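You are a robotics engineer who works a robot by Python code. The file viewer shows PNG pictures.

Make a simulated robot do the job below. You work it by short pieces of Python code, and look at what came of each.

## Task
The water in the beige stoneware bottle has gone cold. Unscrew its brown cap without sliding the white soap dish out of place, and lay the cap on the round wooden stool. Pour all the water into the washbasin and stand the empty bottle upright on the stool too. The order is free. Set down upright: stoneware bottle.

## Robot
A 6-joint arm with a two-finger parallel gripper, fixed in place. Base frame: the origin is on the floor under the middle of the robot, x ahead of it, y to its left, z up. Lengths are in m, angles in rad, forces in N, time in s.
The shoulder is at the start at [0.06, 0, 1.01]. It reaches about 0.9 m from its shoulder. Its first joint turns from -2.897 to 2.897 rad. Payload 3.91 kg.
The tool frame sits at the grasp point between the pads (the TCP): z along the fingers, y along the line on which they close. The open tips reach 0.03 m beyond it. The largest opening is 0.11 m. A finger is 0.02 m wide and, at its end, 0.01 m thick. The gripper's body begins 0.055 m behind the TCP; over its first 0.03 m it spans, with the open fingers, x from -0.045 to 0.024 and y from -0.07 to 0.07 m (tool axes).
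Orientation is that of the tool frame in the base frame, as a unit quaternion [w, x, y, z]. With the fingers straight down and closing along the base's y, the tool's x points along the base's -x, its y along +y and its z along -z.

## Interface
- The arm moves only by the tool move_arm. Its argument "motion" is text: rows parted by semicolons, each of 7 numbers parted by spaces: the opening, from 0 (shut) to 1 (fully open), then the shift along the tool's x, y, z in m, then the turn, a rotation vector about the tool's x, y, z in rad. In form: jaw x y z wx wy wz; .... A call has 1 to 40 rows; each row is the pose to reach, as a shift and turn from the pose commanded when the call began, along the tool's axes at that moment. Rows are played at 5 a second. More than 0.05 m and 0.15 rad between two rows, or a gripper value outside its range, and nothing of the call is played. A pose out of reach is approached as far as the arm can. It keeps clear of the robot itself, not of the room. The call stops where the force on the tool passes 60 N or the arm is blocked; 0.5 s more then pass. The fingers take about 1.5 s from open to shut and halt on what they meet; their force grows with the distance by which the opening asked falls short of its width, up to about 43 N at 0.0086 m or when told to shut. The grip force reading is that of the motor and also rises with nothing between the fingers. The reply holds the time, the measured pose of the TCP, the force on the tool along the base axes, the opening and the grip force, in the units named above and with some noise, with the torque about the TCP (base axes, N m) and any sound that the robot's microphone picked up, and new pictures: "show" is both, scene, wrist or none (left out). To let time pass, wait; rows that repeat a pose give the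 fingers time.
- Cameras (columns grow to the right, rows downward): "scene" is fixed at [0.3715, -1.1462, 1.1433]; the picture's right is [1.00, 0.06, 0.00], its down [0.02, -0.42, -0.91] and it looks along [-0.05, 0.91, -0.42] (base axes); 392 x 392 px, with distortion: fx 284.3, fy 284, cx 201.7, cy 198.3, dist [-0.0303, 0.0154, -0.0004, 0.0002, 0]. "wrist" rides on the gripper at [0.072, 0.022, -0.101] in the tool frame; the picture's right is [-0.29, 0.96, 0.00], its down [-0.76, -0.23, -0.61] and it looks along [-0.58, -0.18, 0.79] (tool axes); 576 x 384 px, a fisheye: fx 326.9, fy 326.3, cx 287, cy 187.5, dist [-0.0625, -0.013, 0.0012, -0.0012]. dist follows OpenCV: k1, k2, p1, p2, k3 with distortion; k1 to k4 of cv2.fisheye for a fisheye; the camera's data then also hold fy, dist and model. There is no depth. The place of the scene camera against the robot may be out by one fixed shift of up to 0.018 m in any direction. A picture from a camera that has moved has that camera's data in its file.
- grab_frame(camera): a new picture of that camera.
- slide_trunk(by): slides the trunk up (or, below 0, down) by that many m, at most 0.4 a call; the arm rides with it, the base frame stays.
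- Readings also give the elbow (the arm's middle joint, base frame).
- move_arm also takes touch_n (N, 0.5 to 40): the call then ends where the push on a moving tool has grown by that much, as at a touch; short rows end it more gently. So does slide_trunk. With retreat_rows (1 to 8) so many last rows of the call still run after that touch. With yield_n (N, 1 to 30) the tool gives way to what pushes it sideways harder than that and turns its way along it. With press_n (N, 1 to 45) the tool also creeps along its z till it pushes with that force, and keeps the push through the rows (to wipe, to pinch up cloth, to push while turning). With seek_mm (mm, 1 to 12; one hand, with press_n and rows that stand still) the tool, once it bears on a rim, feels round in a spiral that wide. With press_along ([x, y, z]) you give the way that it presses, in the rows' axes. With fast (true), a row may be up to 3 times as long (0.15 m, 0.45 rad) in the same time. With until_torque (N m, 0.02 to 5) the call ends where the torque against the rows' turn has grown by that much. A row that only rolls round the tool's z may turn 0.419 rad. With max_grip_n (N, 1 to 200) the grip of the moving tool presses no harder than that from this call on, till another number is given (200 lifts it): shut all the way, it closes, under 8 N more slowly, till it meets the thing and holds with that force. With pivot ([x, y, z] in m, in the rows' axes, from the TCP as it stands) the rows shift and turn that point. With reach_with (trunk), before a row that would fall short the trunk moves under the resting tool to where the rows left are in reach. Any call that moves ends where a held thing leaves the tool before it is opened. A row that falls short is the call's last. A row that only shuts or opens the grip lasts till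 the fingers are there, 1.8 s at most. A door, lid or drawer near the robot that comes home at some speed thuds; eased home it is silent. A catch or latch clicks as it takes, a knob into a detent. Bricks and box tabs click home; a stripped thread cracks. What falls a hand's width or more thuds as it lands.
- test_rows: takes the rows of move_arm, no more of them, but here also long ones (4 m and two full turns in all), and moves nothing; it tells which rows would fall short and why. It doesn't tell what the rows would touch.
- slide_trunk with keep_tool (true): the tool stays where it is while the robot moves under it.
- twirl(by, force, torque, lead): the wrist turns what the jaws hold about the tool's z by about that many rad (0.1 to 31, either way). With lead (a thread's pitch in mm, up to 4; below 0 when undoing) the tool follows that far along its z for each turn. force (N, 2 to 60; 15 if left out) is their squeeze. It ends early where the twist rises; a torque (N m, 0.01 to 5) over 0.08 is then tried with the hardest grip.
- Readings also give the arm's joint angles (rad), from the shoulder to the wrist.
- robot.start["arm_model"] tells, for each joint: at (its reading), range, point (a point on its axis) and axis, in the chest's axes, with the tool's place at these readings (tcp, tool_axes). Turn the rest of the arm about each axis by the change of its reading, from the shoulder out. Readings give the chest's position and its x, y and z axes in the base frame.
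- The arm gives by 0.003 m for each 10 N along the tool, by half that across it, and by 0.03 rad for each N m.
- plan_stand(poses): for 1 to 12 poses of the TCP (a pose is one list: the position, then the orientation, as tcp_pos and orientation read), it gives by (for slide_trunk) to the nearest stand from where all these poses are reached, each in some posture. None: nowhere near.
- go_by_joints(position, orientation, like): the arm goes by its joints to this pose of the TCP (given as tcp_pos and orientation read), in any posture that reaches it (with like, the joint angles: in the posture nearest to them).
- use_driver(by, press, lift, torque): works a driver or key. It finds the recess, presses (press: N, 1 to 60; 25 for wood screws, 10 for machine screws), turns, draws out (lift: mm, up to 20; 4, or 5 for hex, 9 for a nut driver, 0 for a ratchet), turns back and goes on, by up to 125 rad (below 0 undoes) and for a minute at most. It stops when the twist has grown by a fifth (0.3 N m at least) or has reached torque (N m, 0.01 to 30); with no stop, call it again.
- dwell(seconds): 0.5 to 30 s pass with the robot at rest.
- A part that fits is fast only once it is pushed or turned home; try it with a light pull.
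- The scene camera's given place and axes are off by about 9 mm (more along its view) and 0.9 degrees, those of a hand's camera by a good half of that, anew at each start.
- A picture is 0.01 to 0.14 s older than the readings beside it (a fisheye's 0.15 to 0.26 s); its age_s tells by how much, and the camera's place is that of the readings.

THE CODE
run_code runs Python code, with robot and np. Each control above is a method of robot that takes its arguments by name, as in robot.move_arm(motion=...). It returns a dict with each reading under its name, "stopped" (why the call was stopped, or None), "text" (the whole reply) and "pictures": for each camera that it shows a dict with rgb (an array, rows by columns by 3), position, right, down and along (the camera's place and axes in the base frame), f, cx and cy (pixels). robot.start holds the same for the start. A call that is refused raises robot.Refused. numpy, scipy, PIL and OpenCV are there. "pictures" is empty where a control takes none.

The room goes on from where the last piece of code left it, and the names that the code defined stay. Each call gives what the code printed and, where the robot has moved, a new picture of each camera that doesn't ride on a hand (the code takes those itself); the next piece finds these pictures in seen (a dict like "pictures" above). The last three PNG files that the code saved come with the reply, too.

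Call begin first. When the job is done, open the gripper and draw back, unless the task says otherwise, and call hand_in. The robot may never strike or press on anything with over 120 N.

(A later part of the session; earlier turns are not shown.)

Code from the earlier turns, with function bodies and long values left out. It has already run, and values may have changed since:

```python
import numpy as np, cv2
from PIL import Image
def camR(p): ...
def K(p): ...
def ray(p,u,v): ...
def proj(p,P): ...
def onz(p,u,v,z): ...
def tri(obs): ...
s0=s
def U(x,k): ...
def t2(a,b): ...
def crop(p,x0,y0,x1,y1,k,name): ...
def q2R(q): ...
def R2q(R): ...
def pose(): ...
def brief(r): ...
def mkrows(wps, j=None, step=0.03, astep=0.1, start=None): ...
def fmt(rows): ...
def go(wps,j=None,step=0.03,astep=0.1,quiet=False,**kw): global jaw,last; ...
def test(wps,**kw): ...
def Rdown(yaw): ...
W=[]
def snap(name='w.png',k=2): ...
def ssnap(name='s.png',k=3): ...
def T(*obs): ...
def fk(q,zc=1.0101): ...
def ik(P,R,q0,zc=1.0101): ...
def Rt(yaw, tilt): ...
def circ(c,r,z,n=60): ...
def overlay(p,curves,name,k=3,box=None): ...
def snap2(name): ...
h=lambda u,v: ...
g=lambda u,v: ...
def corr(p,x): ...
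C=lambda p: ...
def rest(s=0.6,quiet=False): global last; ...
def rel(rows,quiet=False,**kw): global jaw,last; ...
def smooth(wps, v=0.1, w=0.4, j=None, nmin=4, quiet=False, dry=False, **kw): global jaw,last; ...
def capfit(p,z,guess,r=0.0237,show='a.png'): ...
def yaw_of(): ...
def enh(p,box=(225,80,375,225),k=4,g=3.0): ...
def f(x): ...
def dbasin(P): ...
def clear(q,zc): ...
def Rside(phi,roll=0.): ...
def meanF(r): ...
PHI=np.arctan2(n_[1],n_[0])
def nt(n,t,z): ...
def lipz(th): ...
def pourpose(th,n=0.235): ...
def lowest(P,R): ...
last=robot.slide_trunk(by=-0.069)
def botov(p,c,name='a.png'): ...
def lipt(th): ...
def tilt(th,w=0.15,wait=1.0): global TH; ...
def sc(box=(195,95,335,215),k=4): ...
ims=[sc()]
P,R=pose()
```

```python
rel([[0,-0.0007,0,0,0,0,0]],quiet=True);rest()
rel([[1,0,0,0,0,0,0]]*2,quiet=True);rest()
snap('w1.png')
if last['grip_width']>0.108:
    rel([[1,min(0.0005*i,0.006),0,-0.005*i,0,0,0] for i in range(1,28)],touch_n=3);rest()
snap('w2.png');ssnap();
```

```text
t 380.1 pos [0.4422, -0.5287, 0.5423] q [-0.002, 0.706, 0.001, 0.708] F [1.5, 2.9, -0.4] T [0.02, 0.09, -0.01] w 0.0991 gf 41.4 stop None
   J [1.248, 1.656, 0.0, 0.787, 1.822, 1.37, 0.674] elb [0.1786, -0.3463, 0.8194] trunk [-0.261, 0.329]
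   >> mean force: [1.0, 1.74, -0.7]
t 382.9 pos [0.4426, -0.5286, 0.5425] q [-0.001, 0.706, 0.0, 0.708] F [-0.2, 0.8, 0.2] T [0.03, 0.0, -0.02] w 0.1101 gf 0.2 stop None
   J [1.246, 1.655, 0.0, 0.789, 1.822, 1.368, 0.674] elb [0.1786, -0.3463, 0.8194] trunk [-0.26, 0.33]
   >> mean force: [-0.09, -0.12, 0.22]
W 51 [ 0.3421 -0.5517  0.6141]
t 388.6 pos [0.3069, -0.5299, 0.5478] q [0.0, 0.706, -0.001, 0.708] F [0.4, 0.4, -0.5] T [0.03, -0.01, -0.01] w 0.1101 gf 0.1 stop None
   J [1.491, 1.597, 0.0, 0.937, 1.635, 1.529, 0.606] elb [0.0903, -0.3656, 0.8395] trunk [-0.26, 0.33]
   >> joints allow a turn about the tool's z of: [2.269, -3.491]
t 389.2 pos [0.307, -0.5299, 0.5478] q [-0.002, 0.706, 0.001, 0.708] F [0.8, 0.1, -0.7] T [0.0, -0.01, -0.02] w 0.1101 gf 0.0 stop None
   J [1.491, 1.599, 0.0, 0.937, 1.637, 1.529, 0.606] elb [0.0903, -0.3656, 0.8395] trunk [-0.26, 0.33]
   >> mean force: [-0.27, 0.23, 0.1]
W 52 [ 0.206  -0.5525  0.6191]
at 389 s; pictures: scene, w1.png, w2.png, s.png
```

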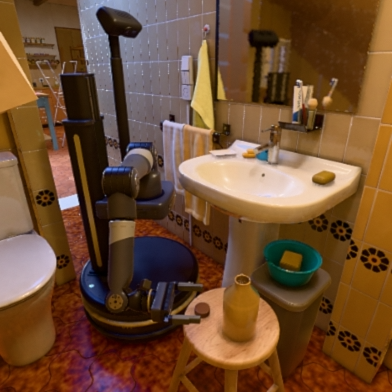

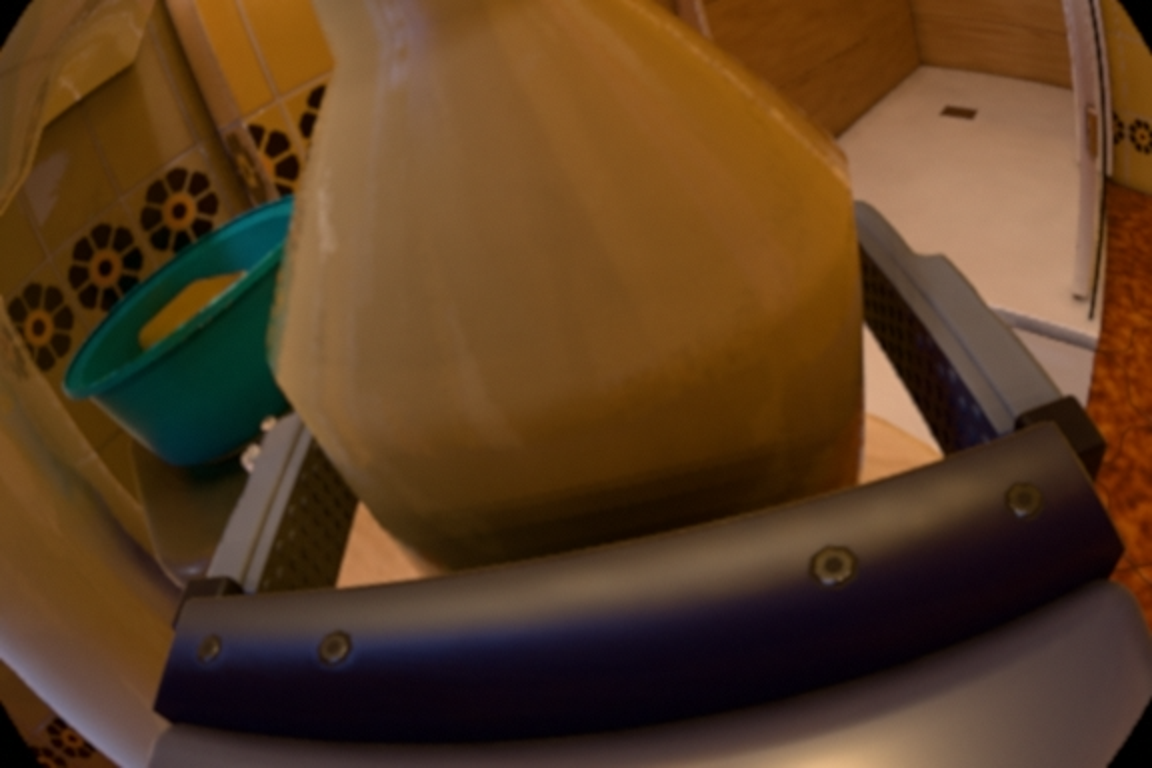

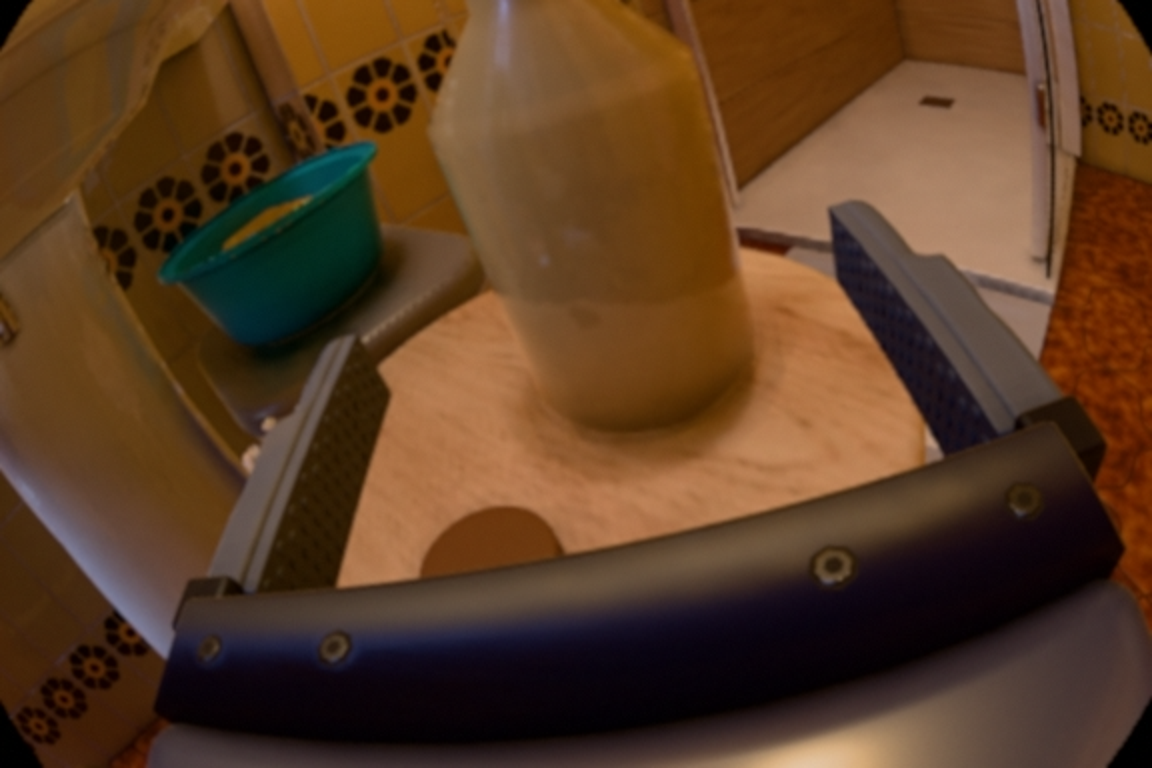

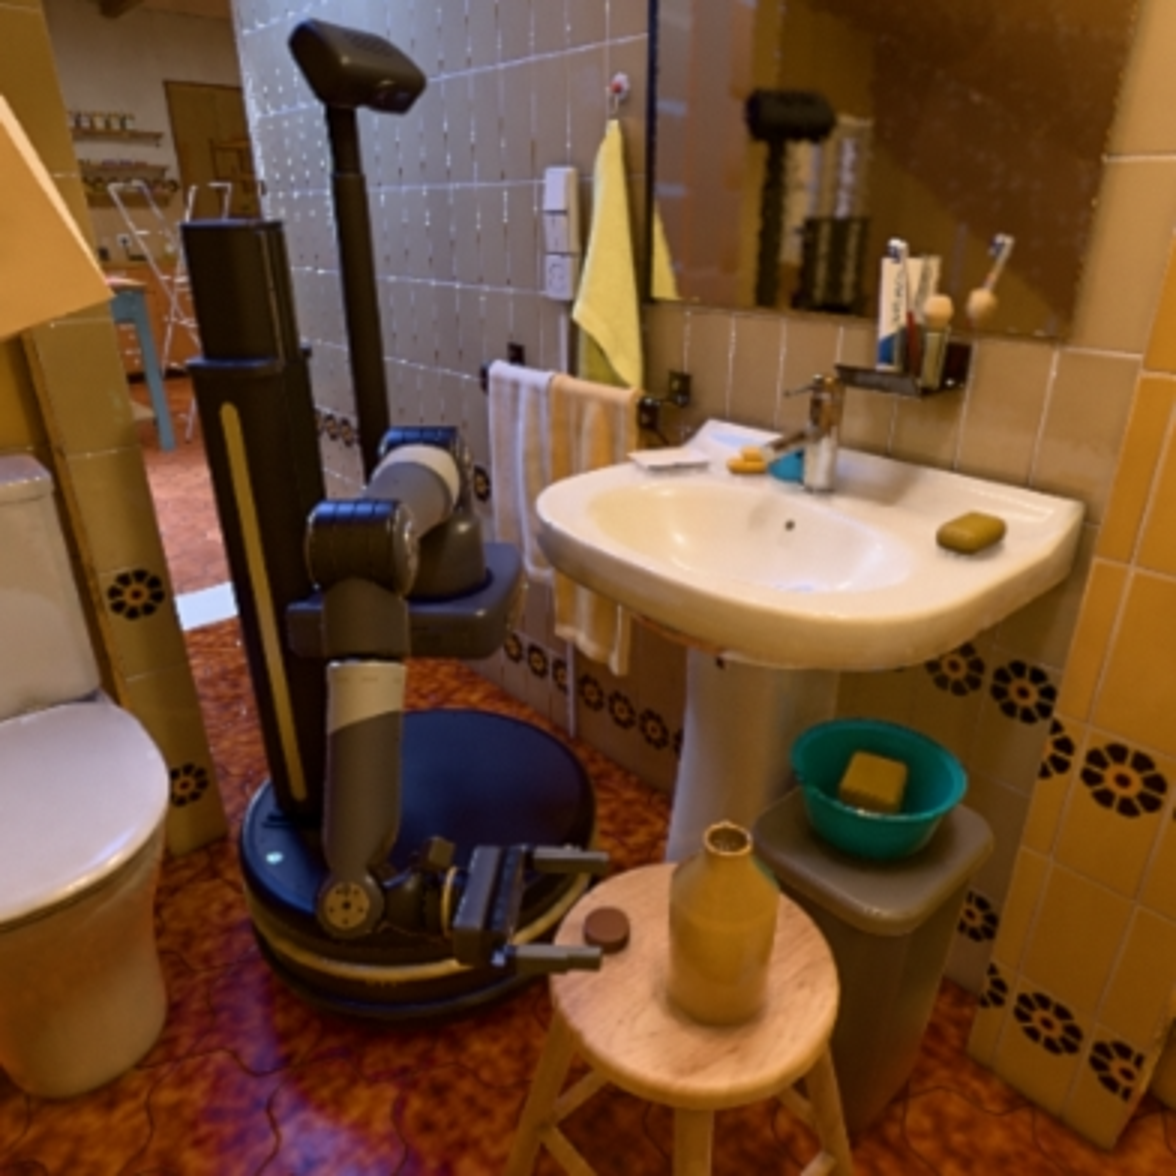

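```python
smooth([((0.28,-0.53,0.62),Rside(0)),((0.28,-0.53,0.95),Rside(0))],v=0.08,quiet=True);rest(quiet=True);snap('w1.png')
smooth([((0.36,-0.33,1.05),Rside(0.5)),((0.36,-0.16,1.05),Rside(0.9))],v=0.08,quiet=True);rest();p=snap('w2.png')
dish0=np.array([[0.3637,0.1113,0.796],[0.3338,0.18,0.796],[0.4682,0.1525,0.795]])
d1=T(*[(C(a),u,v) for a,u,v in ((W[0],686,117),(W[1],559,80),(W[2],660,94),(W[3],672,142))])[0]
d2=T(*[(C(a),u,v) for a,u,v in ((W[0],792,126),(W[1],684,81),(W[2],761,151),(W[3],785,187))])[0]
d3=T(*[(C(a),u,v) for a,u,v in ((W[0],674,255),(W[2],516,213),(W[3],485,267))])[0]
d4=d2+d3-d1
ed=[np.linspace(a,b,12) for a,b in ((d1,d2),(d2,d4),(d4,d3),(d3,d1))]
overlay(C(p),ed,'a.png',3)
```

```text
W 53 [ 0.1771 -0.5496  1.0219]
t 401.6 pos [0.3617, -0.1614, 1.0511] q [-0.306, 0.637, 0.306, 0.639] F [-0.4, -0.2, -0.1] T [0.0, 0.01, 0.01] w 0.1101 gf 0.1 stop None
   J [1.075, 0.232, 0.0, 1.648, 1.443, 1.951, 1.236] elb [0.0859, -0.0489, 1.1801] trunk [-0.26, 0.33]
   >> mean force: [0.05, -0.1, -0.11]
W 54 [ 0.3175 -0.2549  1.1237]
at 402 s; pictures: scene, w1.png, w2.png, a.png
```

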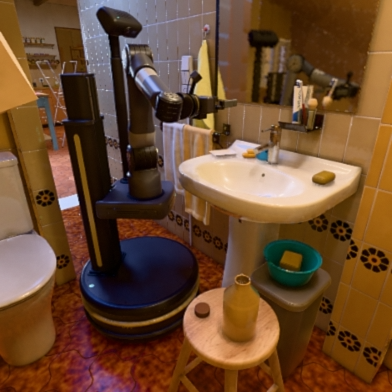

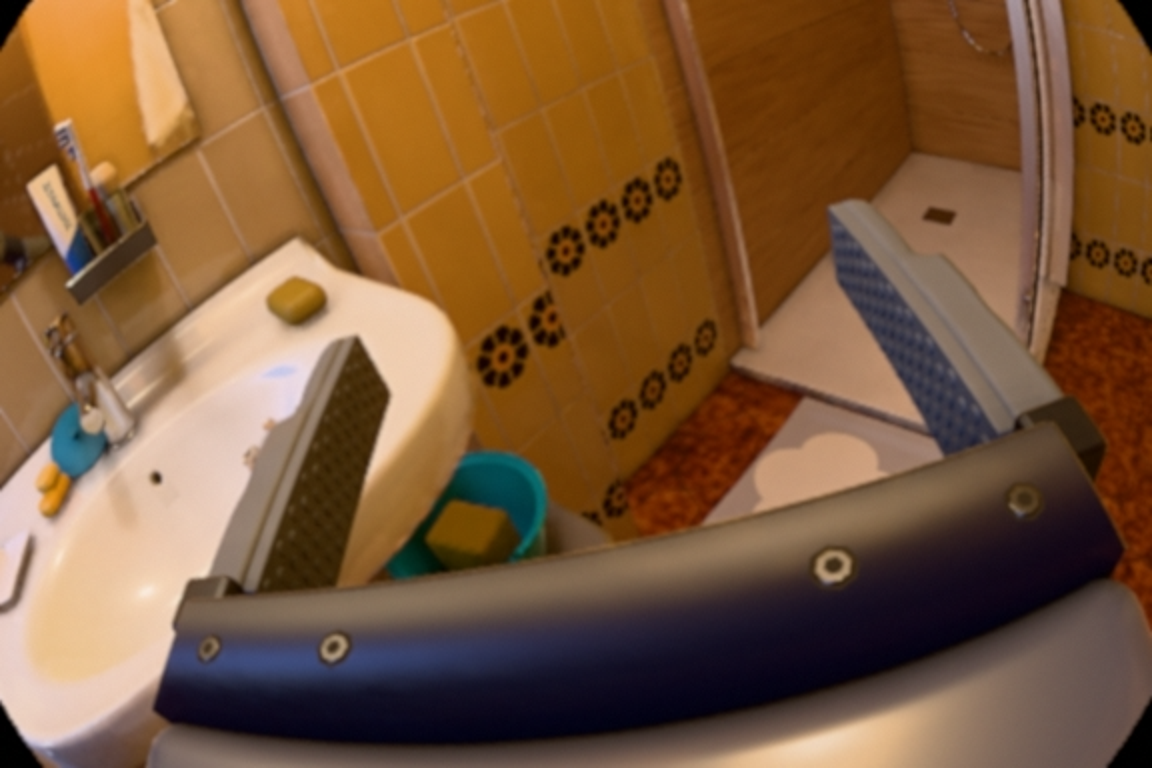

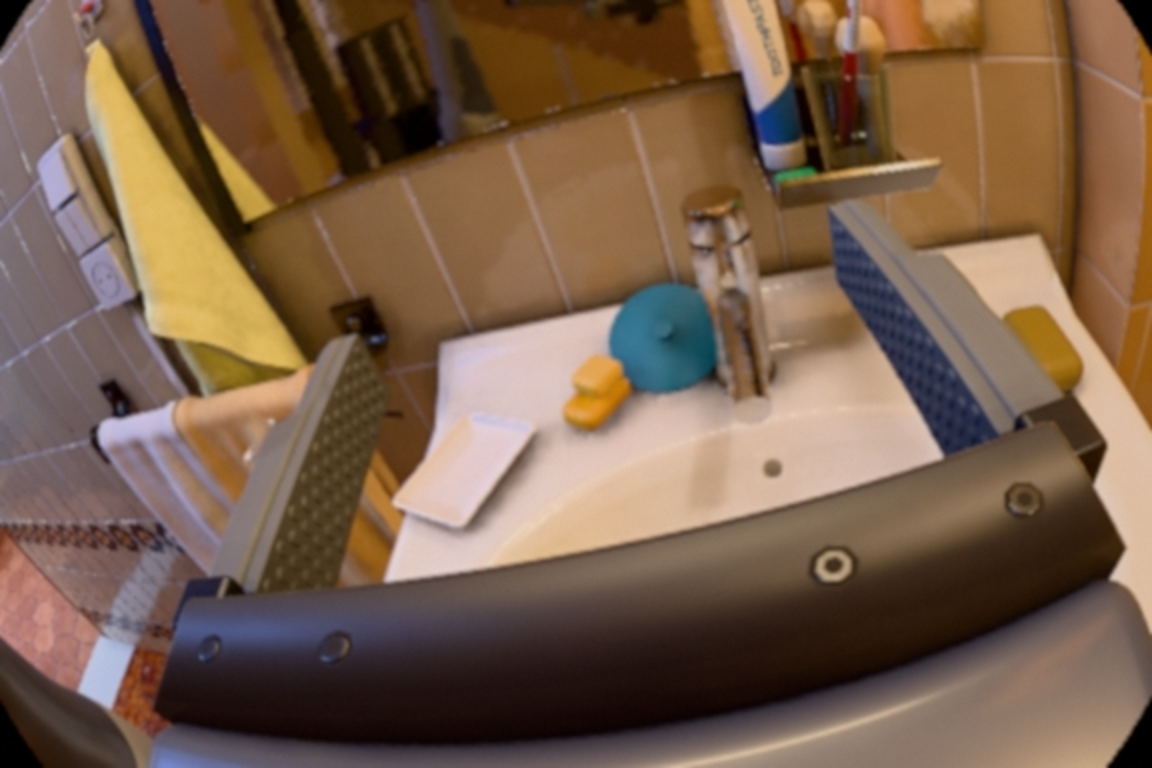

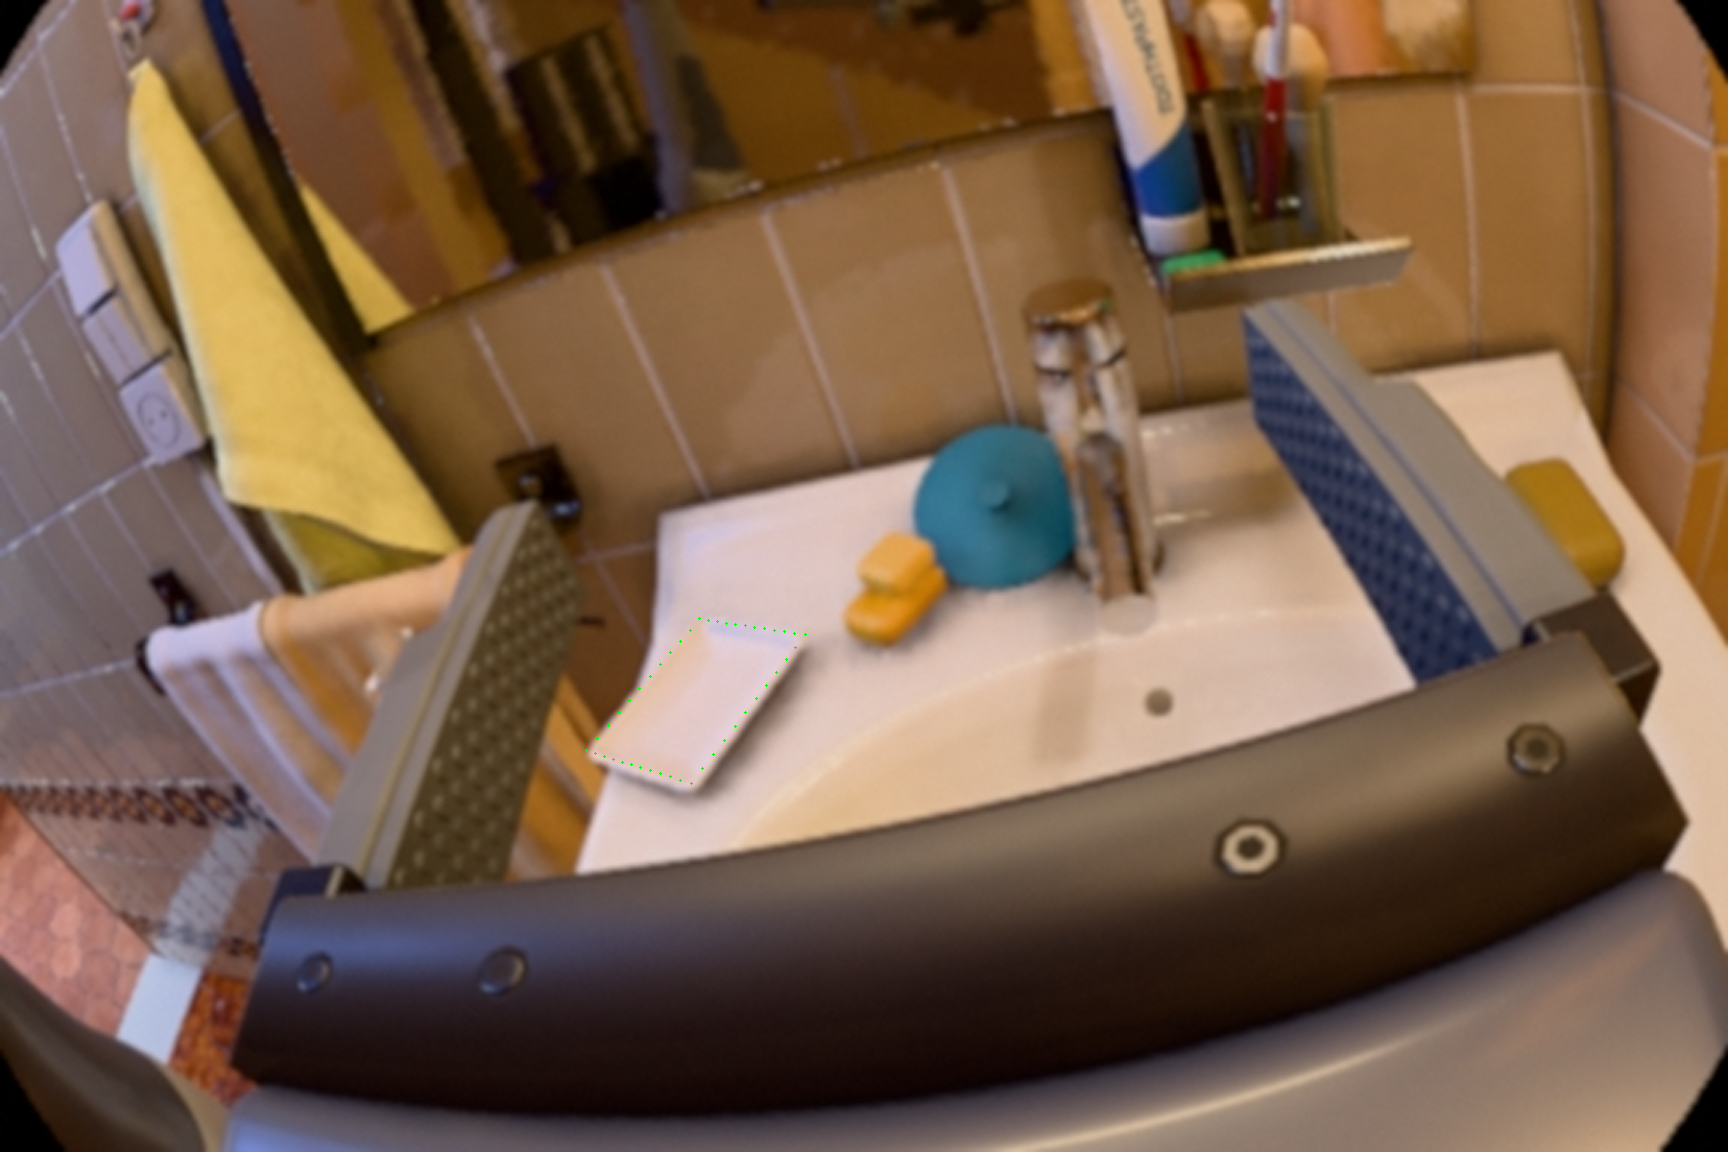

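```python
rest(2.0)
p=ssnap()
Image.fromarray(np.hstack([cv2.resize(x['rgb'][80:392,150:392],None,fx=3,fy=3,interpolation=cv2.INTER_CUBIC) for x in (s0,p)])).save('m.png')
```

```text
t 403.6 pos [0.3617, -0.1614, 1.0511] q [-0.306, 0.637, 0.306, 0.638] F [0.6, 0.9, 0.3] T [0.03, 0.0, 0.04] w 0.1101 gf 0.1 stop None
   J [1.075, 0.232, 0.0, 1.648, 1.443, 1.951, 1.236] elb [0.0859, -0.0489, 1.1801] trunk [-0.26, 0.33]
   >> mean force: [0.19, 0.2, -0.1]
at 404 s; pictures: scene, s.png, m.png
```

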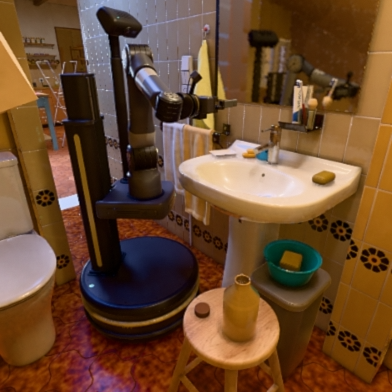

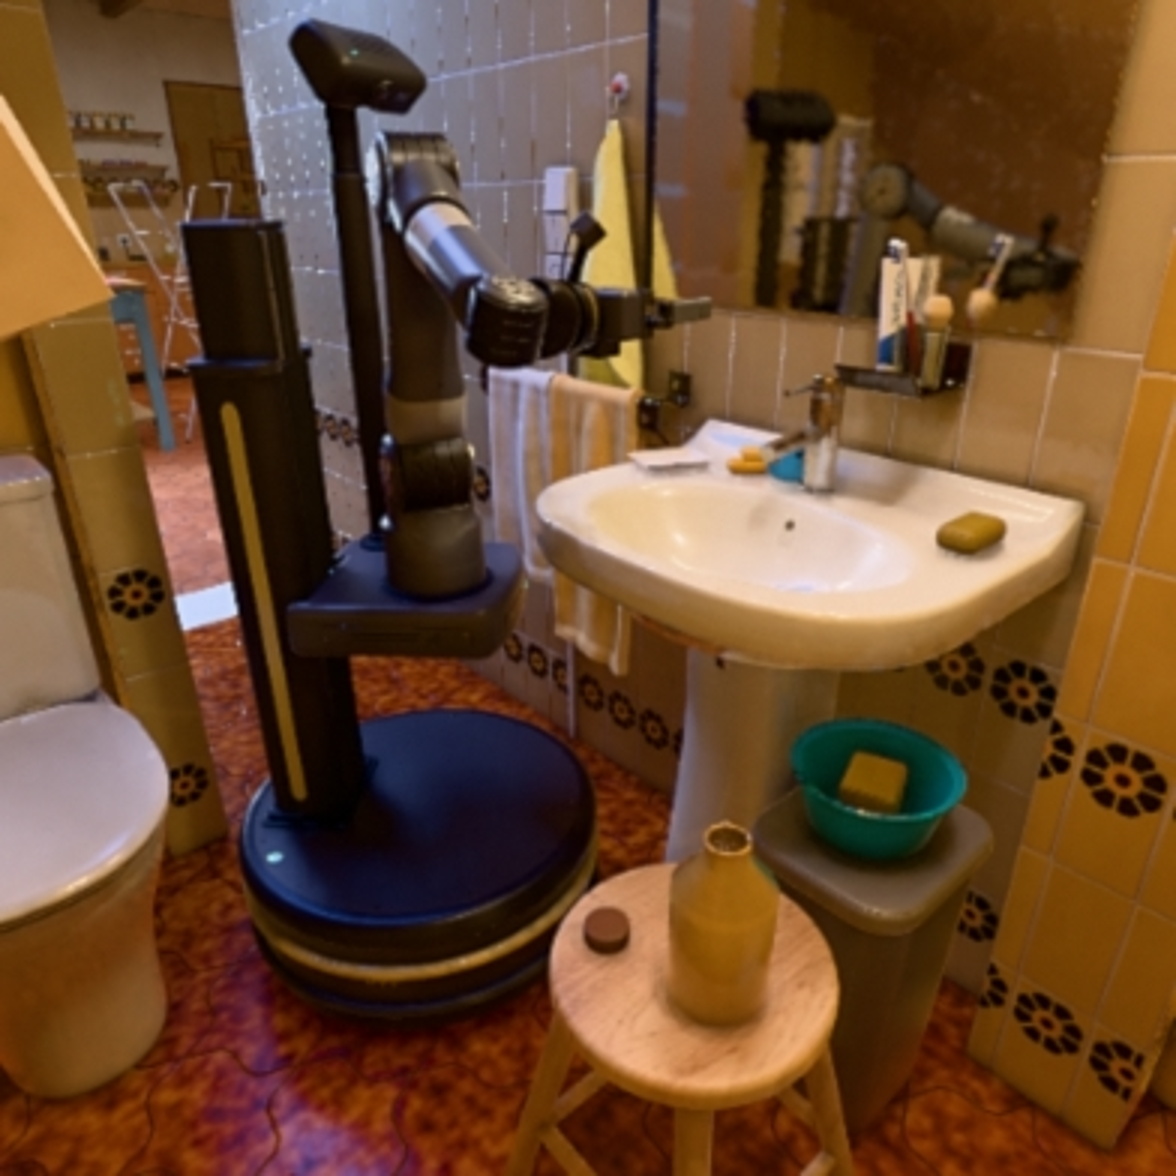

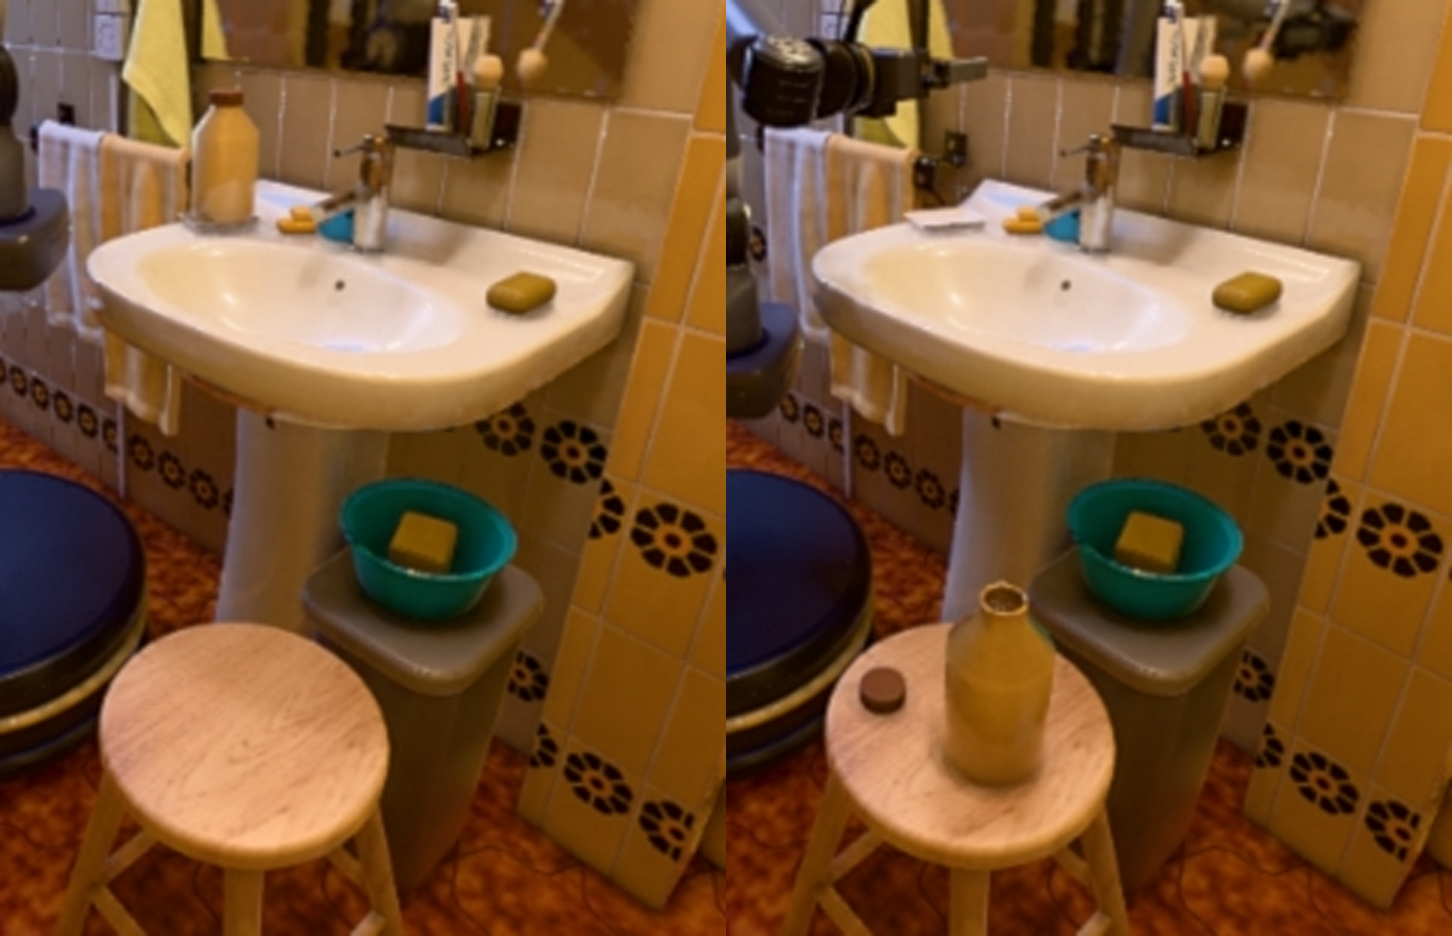

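Request:
hand_in()

```text
Handed in.
```

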